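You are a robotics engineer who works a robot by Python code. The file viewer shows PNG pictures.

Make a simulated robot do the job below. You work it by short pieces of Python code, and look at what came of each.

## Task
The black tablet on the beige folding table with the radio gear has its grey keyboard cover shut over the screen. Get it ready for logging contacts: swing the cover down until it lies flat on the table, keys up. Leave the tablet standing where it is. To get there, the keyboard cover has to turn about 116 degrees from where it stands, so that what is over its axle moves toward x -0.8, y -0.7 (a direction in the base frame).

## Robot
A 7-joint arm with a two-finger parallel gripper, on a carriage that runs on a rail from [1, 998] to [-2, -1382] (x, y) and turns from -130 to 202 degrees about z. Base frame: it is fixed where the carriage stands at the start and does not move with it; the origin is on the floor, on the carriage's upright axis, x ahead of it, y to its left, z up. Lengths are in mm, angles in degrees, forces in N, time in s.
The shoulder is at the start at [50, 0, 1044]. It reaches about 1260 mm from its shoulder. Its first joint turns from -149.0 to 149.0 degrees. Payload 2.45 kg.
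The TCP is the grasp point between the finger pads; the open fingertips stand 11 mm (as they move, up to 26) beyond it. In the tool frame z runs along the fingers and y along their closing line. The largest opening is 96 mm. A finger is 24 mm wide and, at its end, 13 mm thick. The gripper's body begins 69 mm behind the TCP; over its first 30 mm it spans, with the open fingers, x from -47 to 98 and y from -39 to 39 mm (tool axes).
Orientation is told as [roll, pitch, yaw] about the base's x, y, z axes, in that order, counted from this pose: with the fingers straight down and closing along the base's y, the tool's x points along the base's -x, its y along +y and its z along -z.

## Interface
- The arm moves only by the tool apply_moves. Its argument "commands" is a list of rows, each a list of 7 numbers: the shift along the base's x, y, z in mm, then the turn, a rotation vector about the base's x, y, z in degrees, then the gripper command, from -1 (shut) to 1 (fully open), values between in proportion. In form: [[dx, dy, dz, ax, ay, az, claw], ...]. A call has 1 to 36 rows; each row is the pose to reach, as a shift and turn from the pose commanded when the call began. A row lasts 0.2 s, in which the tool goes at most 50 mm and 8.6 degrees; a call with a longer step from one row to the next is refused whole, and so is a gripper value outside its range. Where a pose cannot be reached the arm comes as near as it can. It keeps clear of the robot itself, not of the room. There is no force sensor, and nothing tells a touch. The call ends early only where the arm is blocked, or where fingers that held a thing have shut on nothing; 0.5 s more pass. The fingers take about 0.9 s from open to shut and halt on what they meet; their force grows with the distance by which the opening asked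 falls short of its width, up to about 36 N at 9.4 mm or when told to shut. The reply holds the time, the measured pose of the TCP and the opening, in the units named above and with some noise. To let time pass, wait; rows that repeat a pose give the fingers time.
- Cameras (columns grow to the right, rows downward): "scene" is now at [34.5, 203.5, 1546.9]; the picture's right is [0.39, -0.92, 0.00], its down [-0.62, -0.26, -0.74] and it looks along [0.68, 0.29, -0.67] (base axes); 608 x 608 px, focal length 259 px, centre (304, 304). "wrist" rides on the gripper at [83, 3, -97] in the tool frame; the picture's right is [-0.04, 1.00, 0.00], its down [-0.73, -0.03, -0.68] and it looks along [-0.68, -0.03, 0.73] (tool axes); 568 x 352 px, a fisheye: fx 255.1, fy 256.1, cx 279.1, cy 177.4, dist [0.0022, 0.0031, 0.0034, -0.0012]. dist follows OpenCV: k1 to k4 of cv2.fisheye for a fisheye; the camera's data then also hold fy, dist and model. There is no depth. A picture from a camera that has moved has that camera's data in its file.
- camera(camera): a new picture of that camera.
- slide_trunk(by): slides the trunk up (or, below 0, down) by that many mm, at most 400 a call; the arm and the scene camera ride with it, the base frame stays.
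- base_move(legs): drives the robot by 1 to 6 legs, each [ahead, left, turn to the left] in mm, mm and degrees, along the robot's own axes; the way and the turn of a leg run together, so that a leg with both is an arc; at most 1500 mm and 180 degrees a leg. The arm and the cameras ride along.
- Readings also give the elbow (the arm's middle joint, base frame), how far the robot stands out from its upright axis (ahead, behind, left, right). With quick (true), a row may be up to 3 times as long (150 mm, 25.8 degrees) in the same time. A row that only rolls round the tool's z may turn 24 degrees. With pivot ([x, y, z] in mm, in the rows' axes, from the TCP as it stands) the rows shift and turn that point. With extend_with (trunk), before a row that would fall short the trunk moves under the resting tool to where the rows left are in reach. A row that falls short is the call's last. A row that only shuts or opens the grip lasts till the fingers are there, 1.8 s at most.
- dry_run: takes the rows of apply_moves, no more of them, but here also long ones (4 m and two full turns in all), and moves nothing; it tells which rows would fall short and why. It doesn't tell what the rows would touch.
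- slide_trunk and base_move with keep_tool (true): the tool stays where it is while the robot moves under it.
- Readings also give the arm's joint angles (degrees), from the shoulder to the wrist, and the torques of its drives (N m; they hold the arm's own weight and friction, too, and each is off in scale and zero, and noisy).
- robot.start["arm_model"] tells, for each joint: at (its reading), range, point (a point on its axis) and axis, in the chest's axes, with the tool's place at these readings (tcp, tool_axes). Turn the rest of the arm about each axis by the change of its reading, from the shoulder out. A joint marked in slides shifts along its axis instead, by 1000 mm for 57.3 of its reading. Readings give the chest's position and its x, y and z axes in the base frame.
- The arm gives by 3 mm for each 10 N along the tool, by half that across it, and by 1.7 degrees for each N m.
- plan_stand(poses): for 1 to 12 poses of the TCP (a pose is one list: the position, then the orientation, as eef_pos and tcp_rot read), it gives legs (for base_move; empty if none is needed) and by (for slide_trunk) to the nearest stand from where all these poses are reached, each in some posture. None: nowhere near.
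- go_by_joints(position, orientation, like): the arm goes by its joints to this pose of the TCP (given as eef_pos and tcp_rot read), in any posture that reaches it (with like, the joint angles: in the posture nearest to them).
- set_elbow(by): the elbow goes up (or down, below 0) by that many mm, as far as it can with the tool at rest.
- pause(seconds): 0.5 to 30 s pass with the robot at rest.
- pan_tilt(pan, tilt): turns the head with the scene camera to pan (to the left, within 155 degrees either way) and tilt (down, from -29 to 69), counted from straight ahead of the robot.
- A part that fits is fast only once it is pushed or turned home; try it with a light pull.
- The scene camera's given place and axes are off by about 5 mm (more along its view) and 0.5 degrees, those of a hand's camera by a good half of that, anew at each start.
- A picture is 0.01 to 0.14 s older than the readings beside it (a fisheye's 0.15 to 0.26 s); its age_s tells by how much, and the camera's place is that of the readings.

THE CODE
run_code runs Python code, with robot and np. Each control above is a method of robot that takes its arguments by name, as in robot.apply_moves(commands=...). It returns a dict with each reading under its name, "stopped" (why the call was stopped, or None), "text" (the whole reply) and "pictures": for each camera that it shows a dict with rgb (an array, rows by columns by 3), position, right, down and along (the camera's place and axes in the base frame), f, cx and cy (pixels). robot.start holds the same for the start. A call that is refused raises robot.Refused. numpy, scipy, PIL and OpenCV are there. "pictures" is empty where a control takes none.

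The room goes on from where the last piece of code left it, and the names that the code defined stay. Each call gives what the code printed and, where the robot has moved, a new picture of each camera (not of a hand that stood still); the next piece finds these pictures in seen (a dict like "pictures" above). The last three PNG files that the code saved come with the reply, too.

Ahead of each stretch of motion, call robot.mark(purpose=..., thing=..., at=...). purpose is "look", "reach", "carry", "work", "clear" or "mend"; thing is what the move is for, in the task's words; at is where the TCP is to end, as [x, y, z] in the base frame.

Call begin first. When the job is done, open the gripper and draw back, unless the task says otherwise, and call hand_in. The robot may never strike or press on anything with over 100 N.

Request:
begin()

```text
The code runs in /workdir/runs/start0.
clock: 0.0
eef_pos: [466.9, 600.5, 1064.3]
tcp_rot: [0.0, -0.1, 0.1]
opening: 95.9
joint angles: [-55.2, 108.0, 9.4, 8.3, 0.0, -108.0, 55.2]
joint torques: [-0.21, 30.72, 17.2, 13.09, 0.07, 0.18, 0.07]
elbow: [411.1, 522.6, 1252.1]
trunk travel left (down, up): [-549.0, 161.0]
robot x, y, heading: [4.0, 3.2, -0.2]
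stands out: [519.0, 219.0, 1208.0, 1592.0]
chest position: [0.0, 0.2, 1042.4]
chest axes: [[1.0, 0.0, 0.0], [0.0, 1.0, 0.0], [0.0, 0.0, 1.0]]
head pan, tilt: [22.8, 42.4]
at 0 s; pictures: scene, wrist
```

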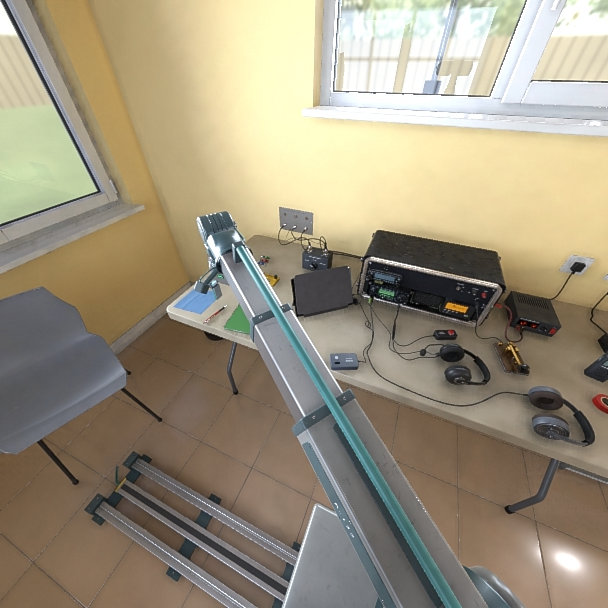

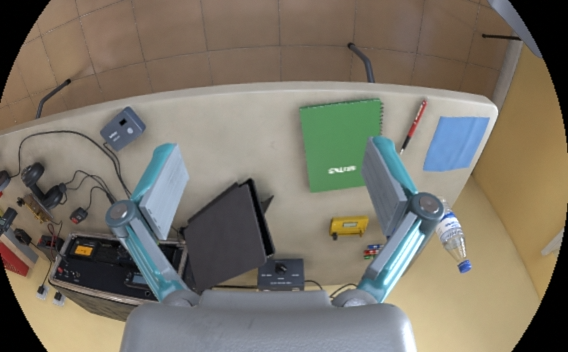

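```python
from PIL import Image
import cv2
s=robot.start
for k,v in s.items():
    if k!='pictures': print(k, v)
for n,p in s['pictures'].items():
    print(n,{k:v for k,v in p.items() if k!='rgb'})
def crop(p,box,sc,name):
    im=Image.fromarray(p['rgb']).crop(box)
    im=im.resize((im.width*sc,im.height*sc),Image.BICUBIC); im.save(name)
crop(s['pictures']['scene'],(270,240,390,340),8,'a.png')
crop(s['pictures']['wrist'],(165,160,315,310),6,'b.png')
```

```text
stopped None
text clock: 0.0
eef_pos: [466.9, 600.5, 1064.3]
tcp_rot: [0.0, -0.1, 0.1]
opening: 95.9
joint angles: [-55.2, 108.0, 9.4, 8.3, 0.0, -108.0, 55.2]
joint torques: [-0.21, 30.72, 17.2, 13.09, 0.07, 0.18, 0.07]
elbow: [411.1, 522.6, 1252.1]
trunk travel left (down, up): [-549.0, 161.0]
robot x, y, heading: [4.0, 3.2, -0.2]
stands out: [519.0, 219.0, 1208.0, 1592.0]
chest position: [0.0, 0.2, 1042.4]
chest axes: [[1.0, 0.0, 0.0], [0.0, 1.0, 0.0], [0.0, 0.0, 1.0]]
head pan, tilt: [22.8, 42.4]
clock 0.0
eef_pos [466.9, 600.5, 1064.3]
tcp_rot [0.0, -0.1, 0.1]
opening 95.9
joint angles [-55.2, 108.0, 9.4, 8.3, 0.0, -108.0, 55.2]
joint torques [-0.21, 30.72, 17.2, 13.09, 0.07, 0.18, 0.07]
elbow [411.1, 522.6, 1252.1]
trunk travel left (down, up) [-549.0, 161.0]
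robot x, y, heading [4.0, 3.2, -0.2]
stands out [519.0, 219.0, 1208.0, 1592.0]
chest position [0.0, 0.2, 1042.4]
chest axes [[1.0, 0.0, 0.0], [0.0, 1.0, 0.0], [0.0, 0.0, 1.0]]
head pan, tilt [22.8, 42.4]
arm_model {'at': [-55.2, 107.96, 9.4, 8.31, 0.0, -107.96, 55.2], 'range': [[-147.0, 147.0], [38.0, 138.0], [0.0, 17.0], [0.0, 17.0], [-164.0, 164.0], [-115.0, 115.0], [-172.0, 172.0]], 'point': [[50.0, 0.0, -130.0], [50.0, 0.0, 0.0], [323.6, 393.7, 155.4], [413.2, 522.6, 206.3], [413.2, 522.6, 206.3], [467.4, 600.7, 237.1], [467.4, 600.7, 172.1]], 'axis': [[0.0, 0.0, -1.0], [0.8212, -0.5707, 0.0], [0.5428, 0.7812, 0.3083], [0.5428, 0.7812, 0.3083], [0.5428, 0.7812, 0.3083], [0.8212, -0.5707, 0.0], [0.0, 0.0, -1.0]], 'slides': [False, False, True, True, False, False, False], 'tcp': [467.5, 600.7, 20.5], 'tool_axes': [[-1.0, -0.0001, 0.0], [-0.0001, 1.0, 0.0], [0.0, 0.0, -1.0]]}
scene {'position': array([  34.5,  203.5, 1546.9]), 'right': array([ 0.3881, -0.9216,  0.    ]), 'down': array([-0.6219, -0.2619, -0.738 ]), 'along': array([ 0.6802,  0.2865, -0.6748]), 'f': 259.1, 'cx': 304.0, 'cy': 304.0, 'age_s': 0.039}
wrist {'position': array([ 385.1,  604.6, 1160.8]), 'right': array([ 0.0399,  0.9992, -0.001 ]), 'down': array([ 0.7337, -0.0285,  0.6788]), 'along': array([ 0.6783, -0.0277, -0.7343]), 'f': 255.1, 'cx': 279.1, 'cy': 177.4, 'fy': 256.1, 'dist': array([ 0.0022,  0.0031,  0.0034, -0.0012]), 'model': 'fisheye', 'age_s': 0.183}
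at 0 s; pictures: a.png, b.png
```

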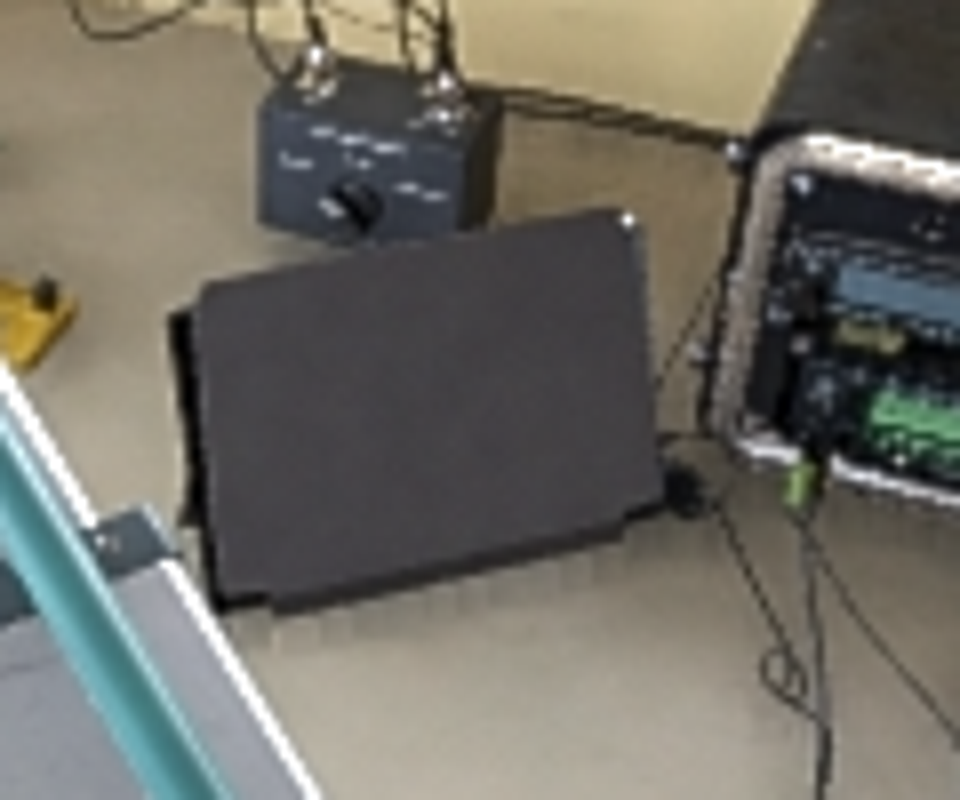

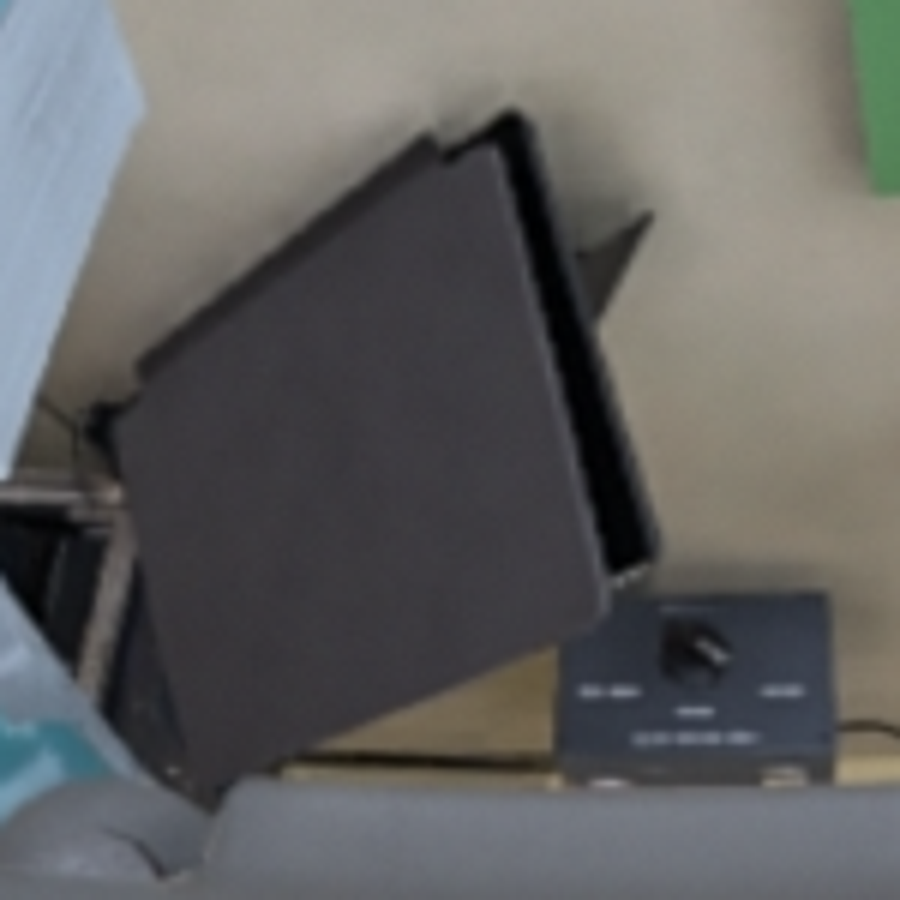

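```python
def avg(cam,n=8):
    ps=[robot.camera(camera=cam)['pictures'][cam] for _ in range(n)]
    p=dict(ps[0]); p['rgb']=np.mean([q['rgb'].astype(float) for q in ps],0)
    for k in ['position','right','down','along']: p[k]=np.mean([q[k] for q in ps],0)
    return p
def crop(p,box,sc,name,gam=1.0,pts=None):
    a=np.asarray(p['rgb'],float)[box[1]:box[3],box[0]:box[2]]
    a=cv2.resize(a.astype(np.float32),None,fx=sc,fy=sc,interpolation=cv2.INTER_CUBIC)
    a=(255*(np.clip(a,0,255)/255)**gam).astype(np.uint8).copy()
    if pts is not None:
        for u,v in pts:
            cv2.circle(a,(int(round((u-box[0]+.5)*sc-.5)),int(round((v-box[1]+.5)*sc-.5))),3,(255,0,0),-1)
    Image.fromarray(a).save(name)
def ray(p,u,v):
    if p.get('model')=='fisheye':
        x=(u-p['cx'])/p['f']; y=(v-p['cy'])/p['fy']; td=np.hypot(x,y); t=td
        k=p['dist']
        for _ in range(20): t=td/(1+k[0]*t**2+k[1]*t**4+k[2]*t**6+k[3]*t**8)
        d=np.array([np.sin(t)*x/td,np.sin(t)*y/td,np.cos(t)])
    else:
        d=np.array([(u-p['cx'])/p['f'],(v-p['cy'])/p['f'],1.])
    d=d[0]*p['right']+d[1]*p['down']+d[2]*p['along']
    return np.array(p['position'],float),d/np.linalg.norm(d)
def proj(p,X):
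    d=np.array(X,float)-p['position']; x,y,z=d@p['right'],d@p['down'],d@p['along']
    if p.get('model')=='fisheye':
        r=np.hypot(x,y); t=np.arctan2(r,z); k=p['dist']
        td=t*(1+k[0]*t**2+k[1]*t**4+k[2]*t**6+k[3]*t**8)
        return np.array([p['cx']+p['f']*td*x/r,p['cy']+p['fy']*td*y/r])
    return np.array([p['cx']+p['f']*x/z,p['cy']+p['f']*y/z])
def tri(*rs):
    A=np.zeros((3,3));b=np.zeros(3)
    for o,d in rs:
        M=np.eye(3)-np.outer(d,d);A+=M;b+=M@o
    X=np.linalg.solve(A,b)
    return X,[round(float(np.linalg.norm(np.cross(X-o,d))),1) for o,d in rs]
np.set_printoptions(precision=2,suppress=True)
S0=avg('scene');W0=avg('wrist')
crop(S0,(280,255,370,325),12,'a.png',0.6)
crop(W0,(175,170,285,300),8,'b.png',0.6)
print(W0['position'],S0['position'])
```

```text
[ 385.1  604.6 1160.8] [  34.5  203.5 1546.9]
at 0 s; pictures: a.png, b.png
```

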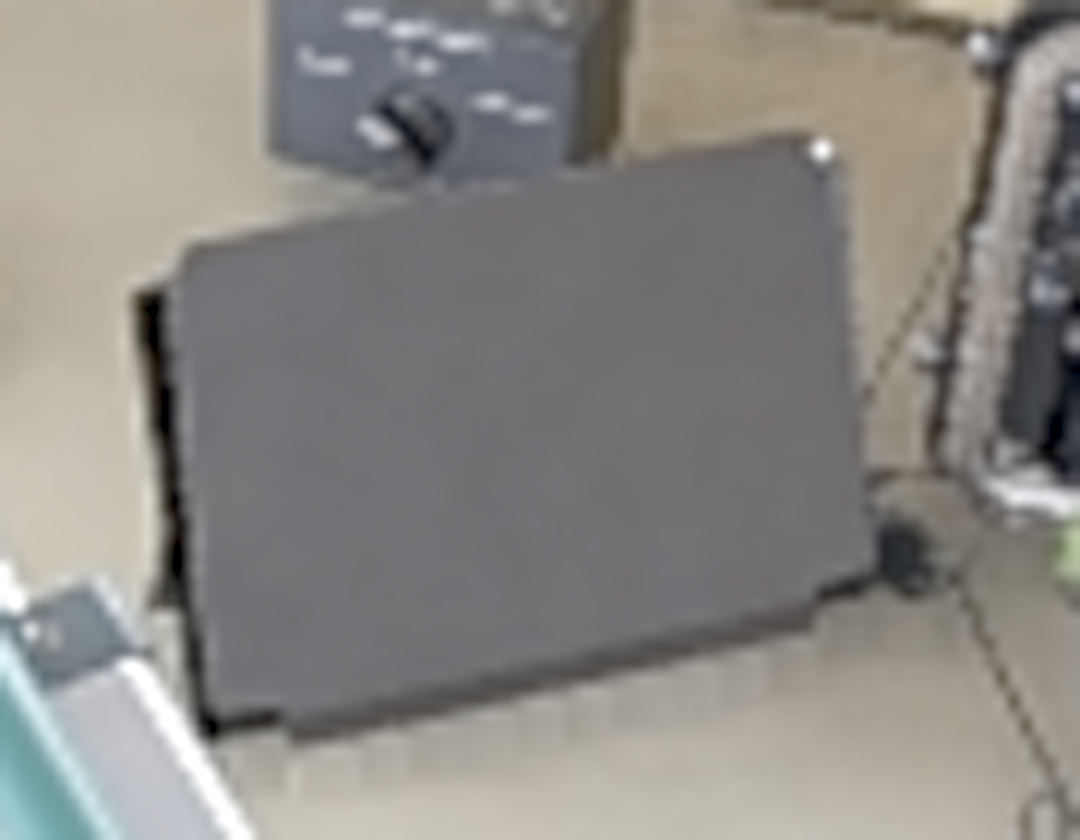

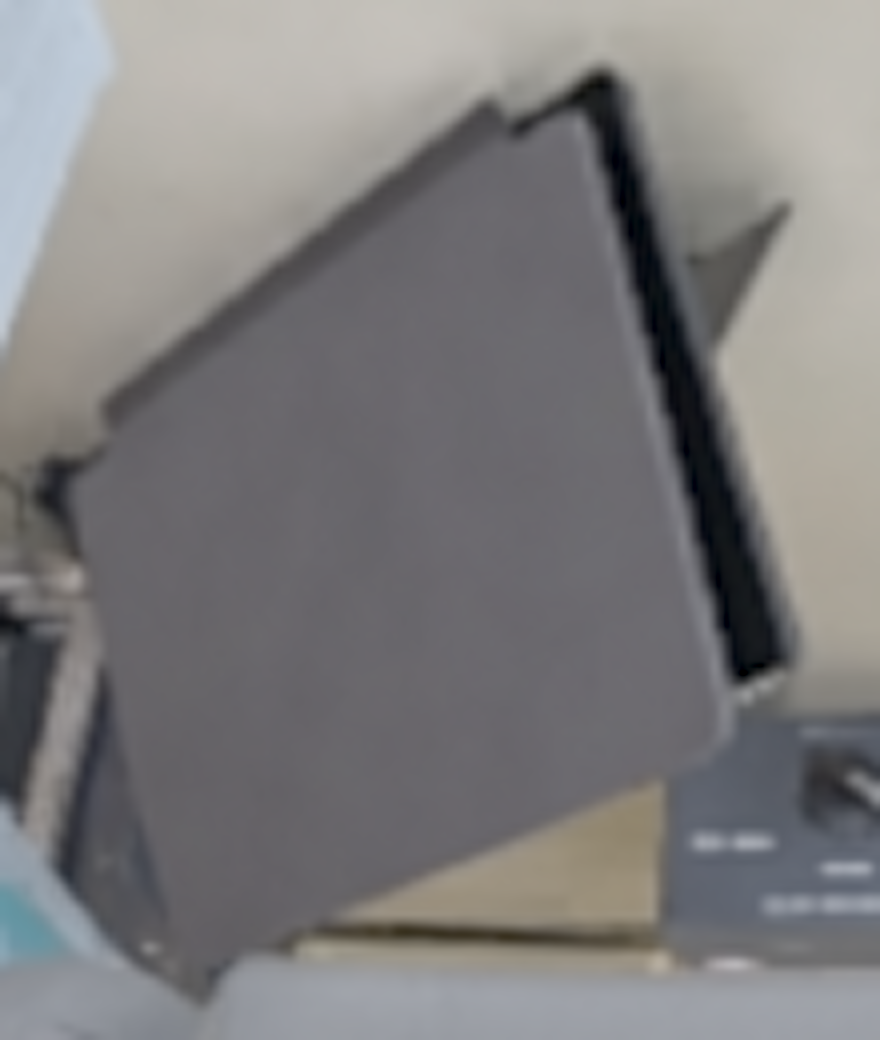

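```python
def sp(x,y): return (280+(x+.5)/12-.5,255+(y+.5)/12-.5)
def wp(x,y): return (175+(x+.5)/8-.5,170+(y+.5)/8-.5)
pairs={'TL':((180,250),(735,752)),'BL':((215,717),(578,107)),'BR':((880,567),(68,485)),'hL':((293,745),(490,95)),'hR':((815,628),(100,408)),
'tabTL':((135,290),(797,668)),'tabBL':((205,742),(607,65)),'kick':((150,608),(793,200)),'TR':((838,125),(185,1000))}
P={}
for k,(a,b) in pairs.items():
    X,e=tri(ray(S0,*sp(*a)),ray(W0,*wp(*b)));P[k]=X;print(k,X,e)
# other features
for k,(a,b) in {'nbk':((224.5,329),(383,99)),'cloth':((173.5,306),(489.5,117)),'cloth2':((201,314),(440,116.5))}.items():
    print(k,tri(ray(S0,*a),ray(W0,*b)))
crop(S0,(160,200,480,420),4,'a.png',0.8)
crop(W0,(0,0,568,352),3,'b.png',0.8)
```

```text
TL [791.83 563.97 940.08] [4.0, 4.0]
BL [731.7  525.51 792.88] [4.2, 4.2]
BR [893.74 333.97 794.9 ] [3.9, 3.9]
hL [740.39 500.1  779.76] [3.3, 3.3]
hR [869.93 349.69 780.44] [4.7, 4.7]
tabTL [786.58 578.32 922.13] [3.2, 3.2]
tabBL [734.88 531.09 774.9 ] [3.8, 3.8]
kick [785.4  576.22 778.04] [2.5, 2.5]
TR [947.69 384.43 943.9 ] [7.6, 7.6]
nbk (array([583.19, 795.87, 733.05]), [2.3, 2.3])
cloth (array([ 607.46, 1096.48,  732.57]), [2.0, 2.0])
cloth2 (array([612.01, 937.98, 739.48]), [3.4, 3.4])
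at 0 s; pictures: a.png, b.png
```

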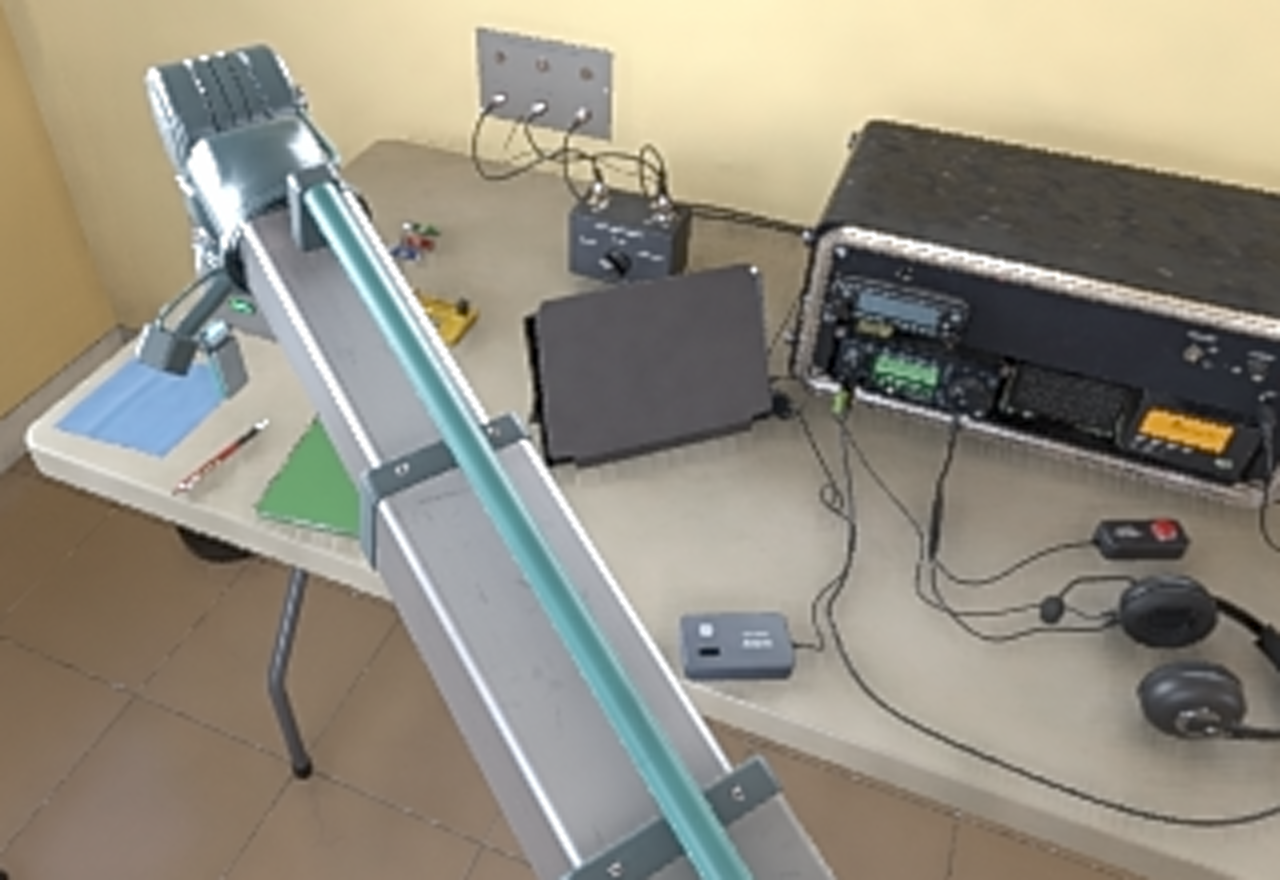

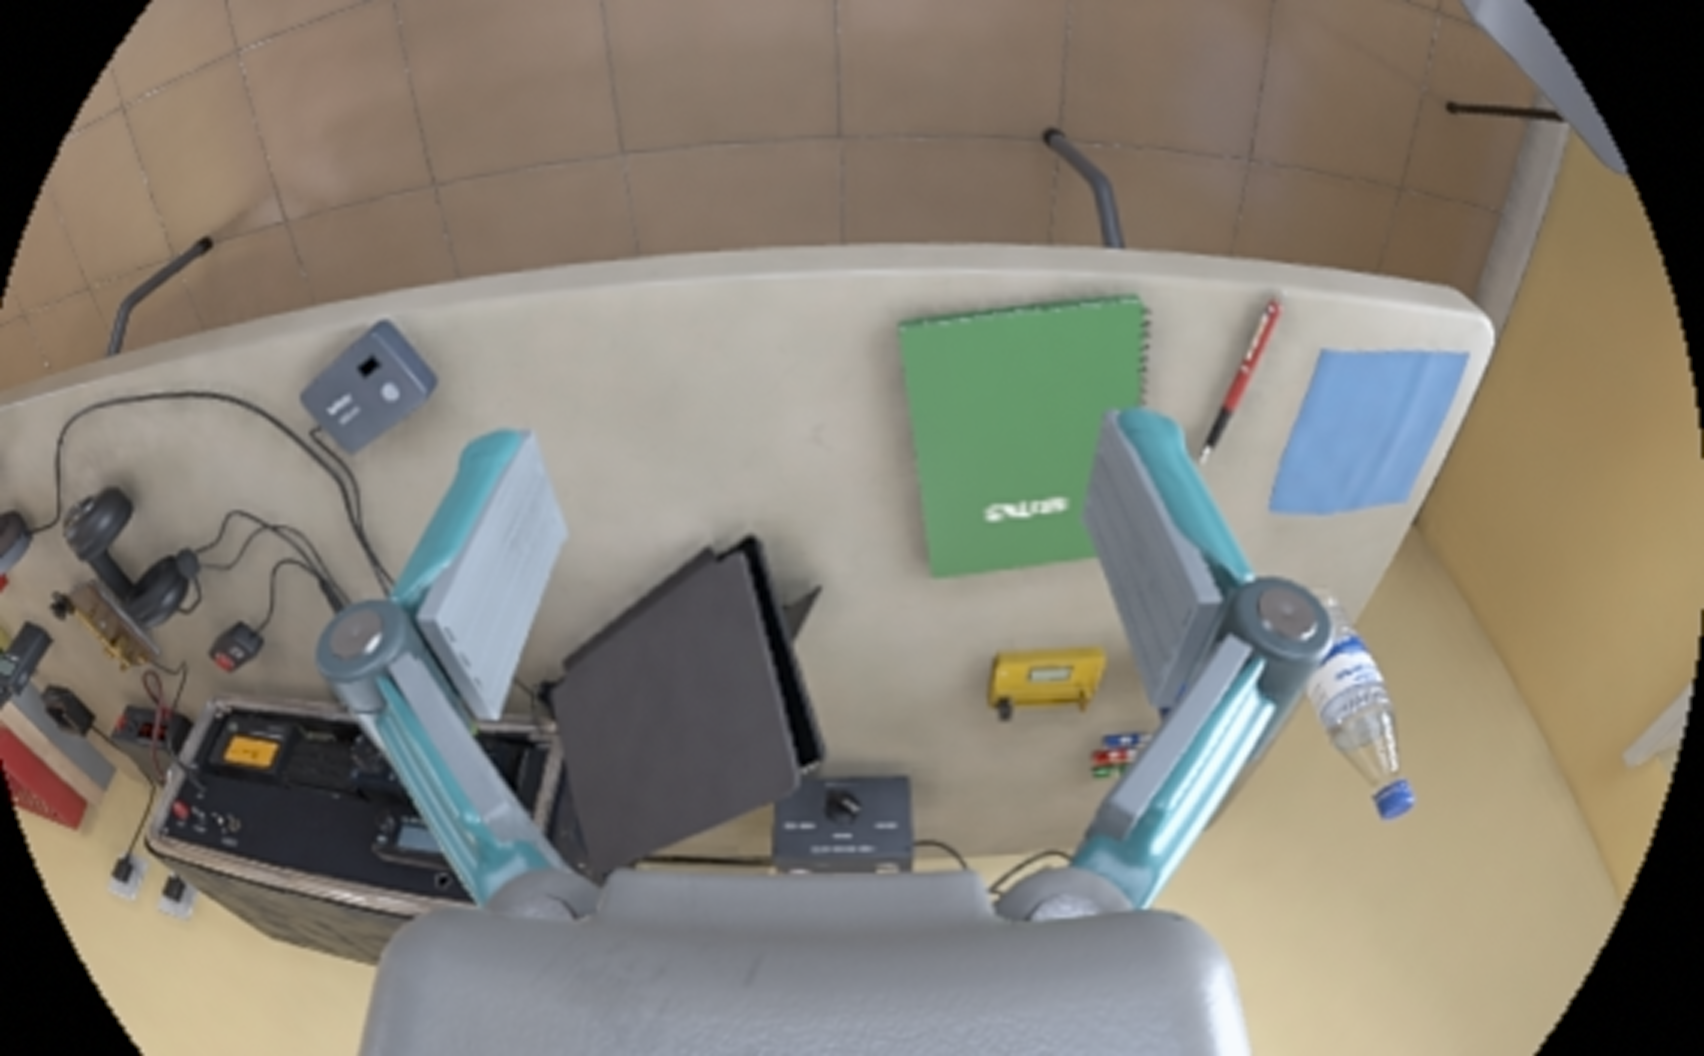

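```python
from scipy.spatial.transform import Rotation as Rot, Slerp
R0=np.diag([-1.,1,-1])
def Rof(rpy): return Rot.from_euler('xyz',rpy,degrees=True).as_matrix()@R0
cmd={'p':np.array(s['eef_pos']),'R':Rof([0,0,0]),'g':96.}
def claw(g): return float(np.clip(g/48-1,-1,1))
def rows(poses):
    return [[*map(float,p-cmd['p']),*map(float,Rot.from_matrix(R@cmd['R'].T).as_rotvec(degrees=True)),claw(g)] for p,R,g in poses]
def line(p,R,g,n,start=None):
    p0,Ra,g0=start or (cmd['p'],cmd['R'],cmd['g'])
    sl=Slerp([0,1],Rot.from_matrix([Ra,R]));out=[]
    for i in range(1,n+1):
        t=i/n;t=t*t*(3-2*t)
        out.append((p0+(np.array(p)-p0)*t,sl(t).as_matrix(),g0+(g-g0)*t))
    return out
def go(poses,**k):
    r=robot.apply_moves(commands=rows(poses),**k)
    cmd['p'],cmd['R'],cmd['g']=poses[-1]
    print(r['text']);return r
ps=line([785,565,1045],Rof([0,0,-49.5]),50,12)
print(robot.dry_run(commands=rows(ps))['text'])
robot.mark(purpose='reach',thing='keyboard cover',at=[868,474,950])
r=go(ps)
W1=avg('wrist');S1=avg('scene')
crop(W1,(0,0,568,352),3,'a.png',0.7)
```

```text
every row is in reach
clock: 2.9
eef_pos: [786.5, 565.3, 1043.4]
tcp_rot: [0.0, 0.2, -49.4]
opening: 50.2
joint angles: [-37.5, 103.1, 14.6, 13.6, 0.2, -103.1, 86.9]
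joint torques: [-0.95, 39.5, 11.91, 8.78, -0.23, 0.25, -0.11]
elbow: [707.2, 507.8, 1237.6]
joints allow a turn about the tool's z of: [80.0, -260.0]
trunk travel left (down, up): [-549.0, 161.0]
robot x, y, heading: [4.0, 3.2, -0.2]
stands out: [839.0, 219.0, 1208.0, 1592.0]
chest position: [0.0, 0.2, 1042.4]
chest axes: [[1.0, 0.0, 0.0], [0.0, 1.0, 0.0], [0.0, 0.0, 1.0]]
head pan, tilt: [22.8, 42.4]
at 3 s; pictures: scene, wrist, a.png
```

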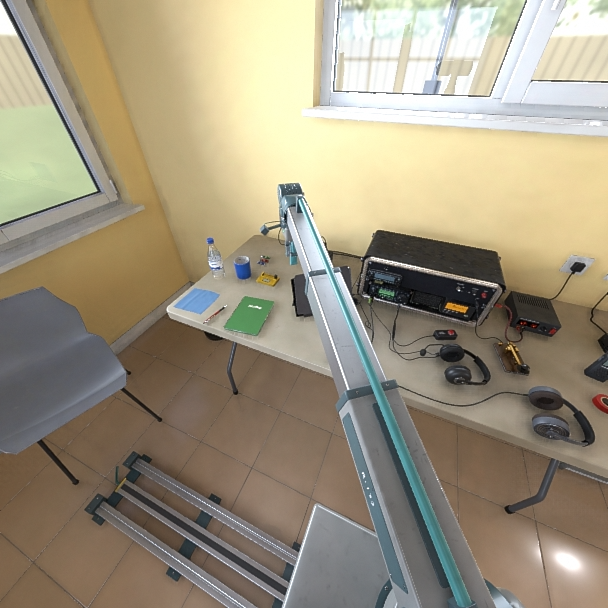

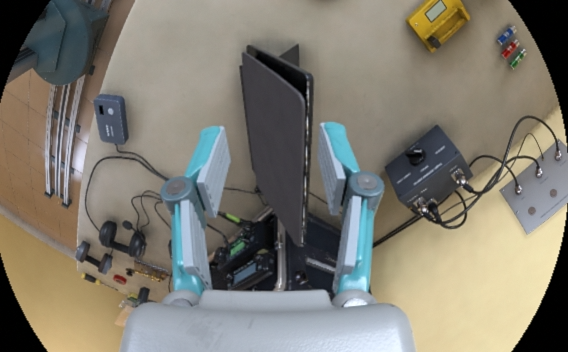

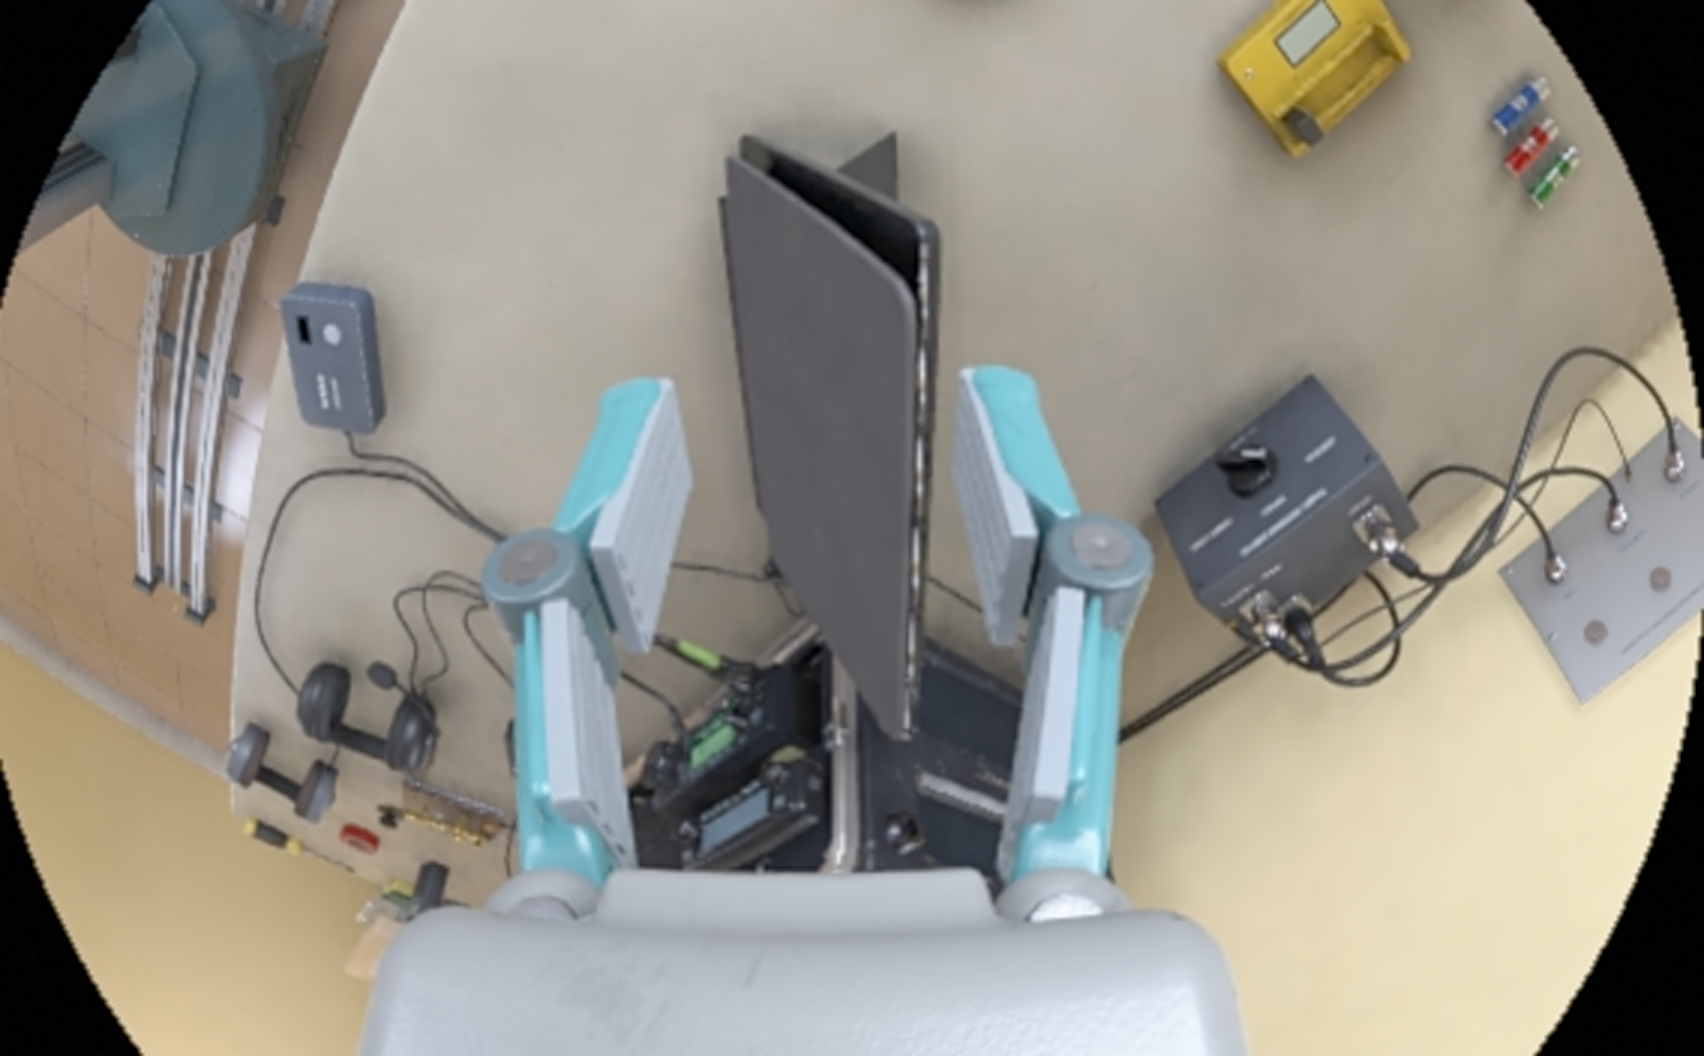

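```python
crop(W1,(230,35,325,125),12,'a.png',0.6)
crop(W1,(235,160,330,255),12,'b.png',0.6)
print(W1['position'],W1['right'],W1['down'],W1['along'])
```

```text
[ 734.8  629.8 1141.1] [0.78 0.62 0.  ] [ 0.46 -0.58  0.68] [ 0.42 -0.53 -0.74]
at 3 s; pictures: a.png, b.png
```

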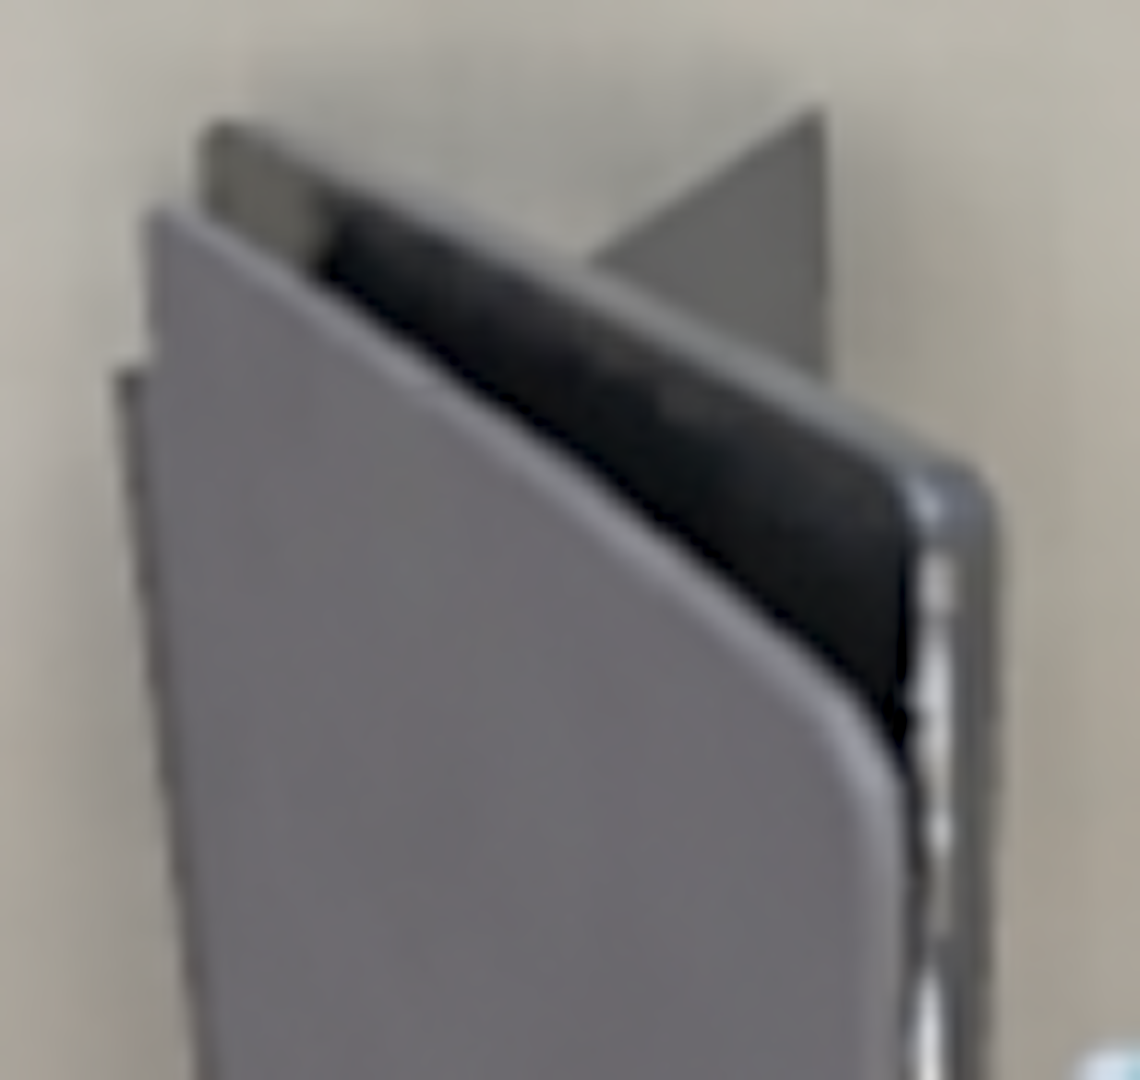

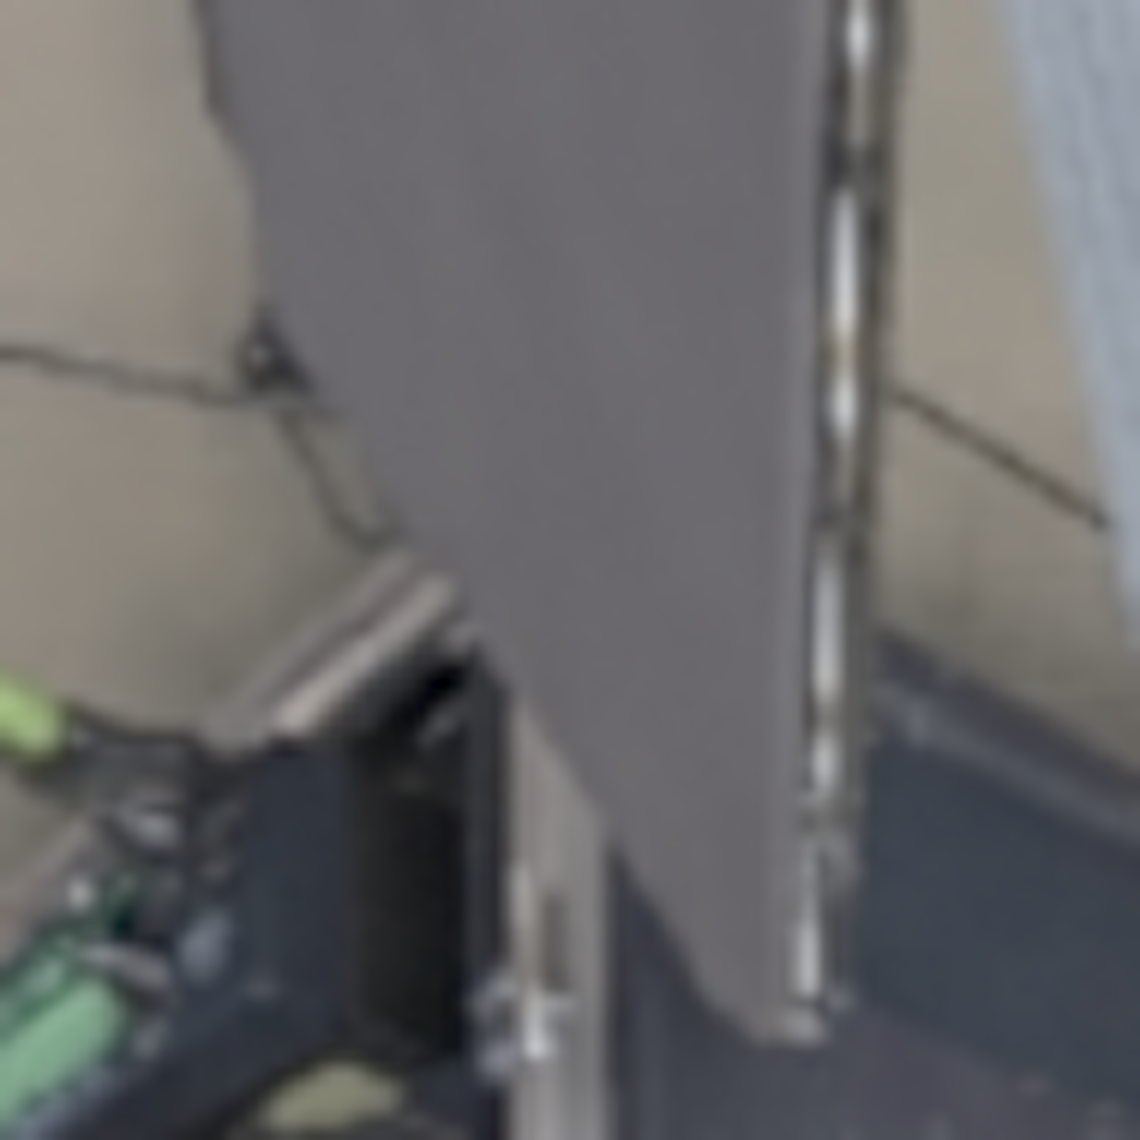

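```python
def w1(x,y): return (230+(x+.5)/12-.5,35+(y+.5)/12-.5)
def w1b(x,y): return (235+(x+.5)/12-.5,160+(y+.5)/12-.5)
u=np.array([np.cos(np.radians(-49.5)),np.sin(np.radians(-49.5)),0]); n=np.array([u[1],-u[0],0]); Z=np.array([0,0,1.])
def loc(X): return np.array([X@u,X@n,X[2]])
pr={'kick':(wp(793,200),w1(824,100)),'hL':(wp(490,95),w1(113,370)),'BLouter':(wp(570,112),w1(145,215)),'TLinner':(wp(742,745),w1(905,725)),'TLouter':(wp(725,750),w1(865,755)),
'tabTLback':(wp(808,665),w1(1000,470)),'tabTLfront':(wp(787,665),w1(905,480)),'tabBL':(wp(607,62),w1(200,115)),'hR':(wp(100,408),w1b(210,105)),'BR':(wp(68,485),w1b(262,300)),
'kickjoin':(wp(690,262),w1(590,260))}
for k,(a,b) in pr.items():
    X,e=tri(ray(W0,*a),ray(W1,*b));print(k,X,loc(X),e)
for k,(a,b) in {'btn':((391,391),(332,333)),'disp':((368,366),(303,329)),'ylcd':((1050,674),(1308,32)),'ycorner':((996,652),(1219,62))}.items():
    X,e=tri(ray(W0,*((np.array(a)+.5)/3-.5)),ray(W1,*((np.array(b)+.5)/3-.5)));print(k,X,loc(X),e)
```

```text
kick [810.07 577.92 757.44] [  86.64 -991.31  757.44] [3.1, 3.1]
hL [760.95 497.05 761.9 ] [ 116.24 -901.44  761.9 ] [2.3, 2.3]
BLouter [751.56 521.91 779.32] [  91.24 -910.45  779.32] [2.1, 2.1]
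TLinner [811.77 567.84 930.91] [  95.41 -986.05  930.91] [2.6, 2.6]
TLouter [810.49 564.29 932.77] [  97.28 -982.78  932.77] [2.9, 2.9]
tabTLback [810.26 583.45 910.25] [  82.57 -995.05  910.25] [2.8, 2.8]
tabTLfront [804.05 578.78 913.76] [  82.08 -987.29  913.76] [2.8, 2.8]
tabBL [750.38 530.91 761.67] [  83.62 -915.39  761.67] [2.6, 2.6]
hR [894.04 341.77 765.55] [ 320.75 -901.8   765.55] [3.1, 3.1]
BR [917.97 324.77 780.78] [ 349.22 -908.95  780.78] [2.2, 2.2]
kickjoin [794.68 551.27 793.85] [  96.91 -962.3   793.85] [2.9, 2.9]
btn [600.84 305.27 777.92] [ 158.08 -655.14  777.92] [1.6, 1.6]
disp [580.08 295.3  777.73] [ 152.19 -632.87  777.73] [2.0, 2.0]
ylcd [920.31 770.17 770.66] [   12.05 -1200.     770.66] [1.9, 1.9]
ycorner [906.66 722.99 753.77] [   39.06 -1158.98   753.77] [2.6, 2.6]
at 3 s; pictures: none, as the robot has not moved
```

```python
crop(W1,(155,110,395,230),7,'a.png',0.9)
crop(W0,(100,125,450,245),5,'b.png',0.9)
crop(S1,(160,200,340,345),8,'c.png',0.9)
```

```text
at 3 s; pictures: a.png, b.png, c.png
```

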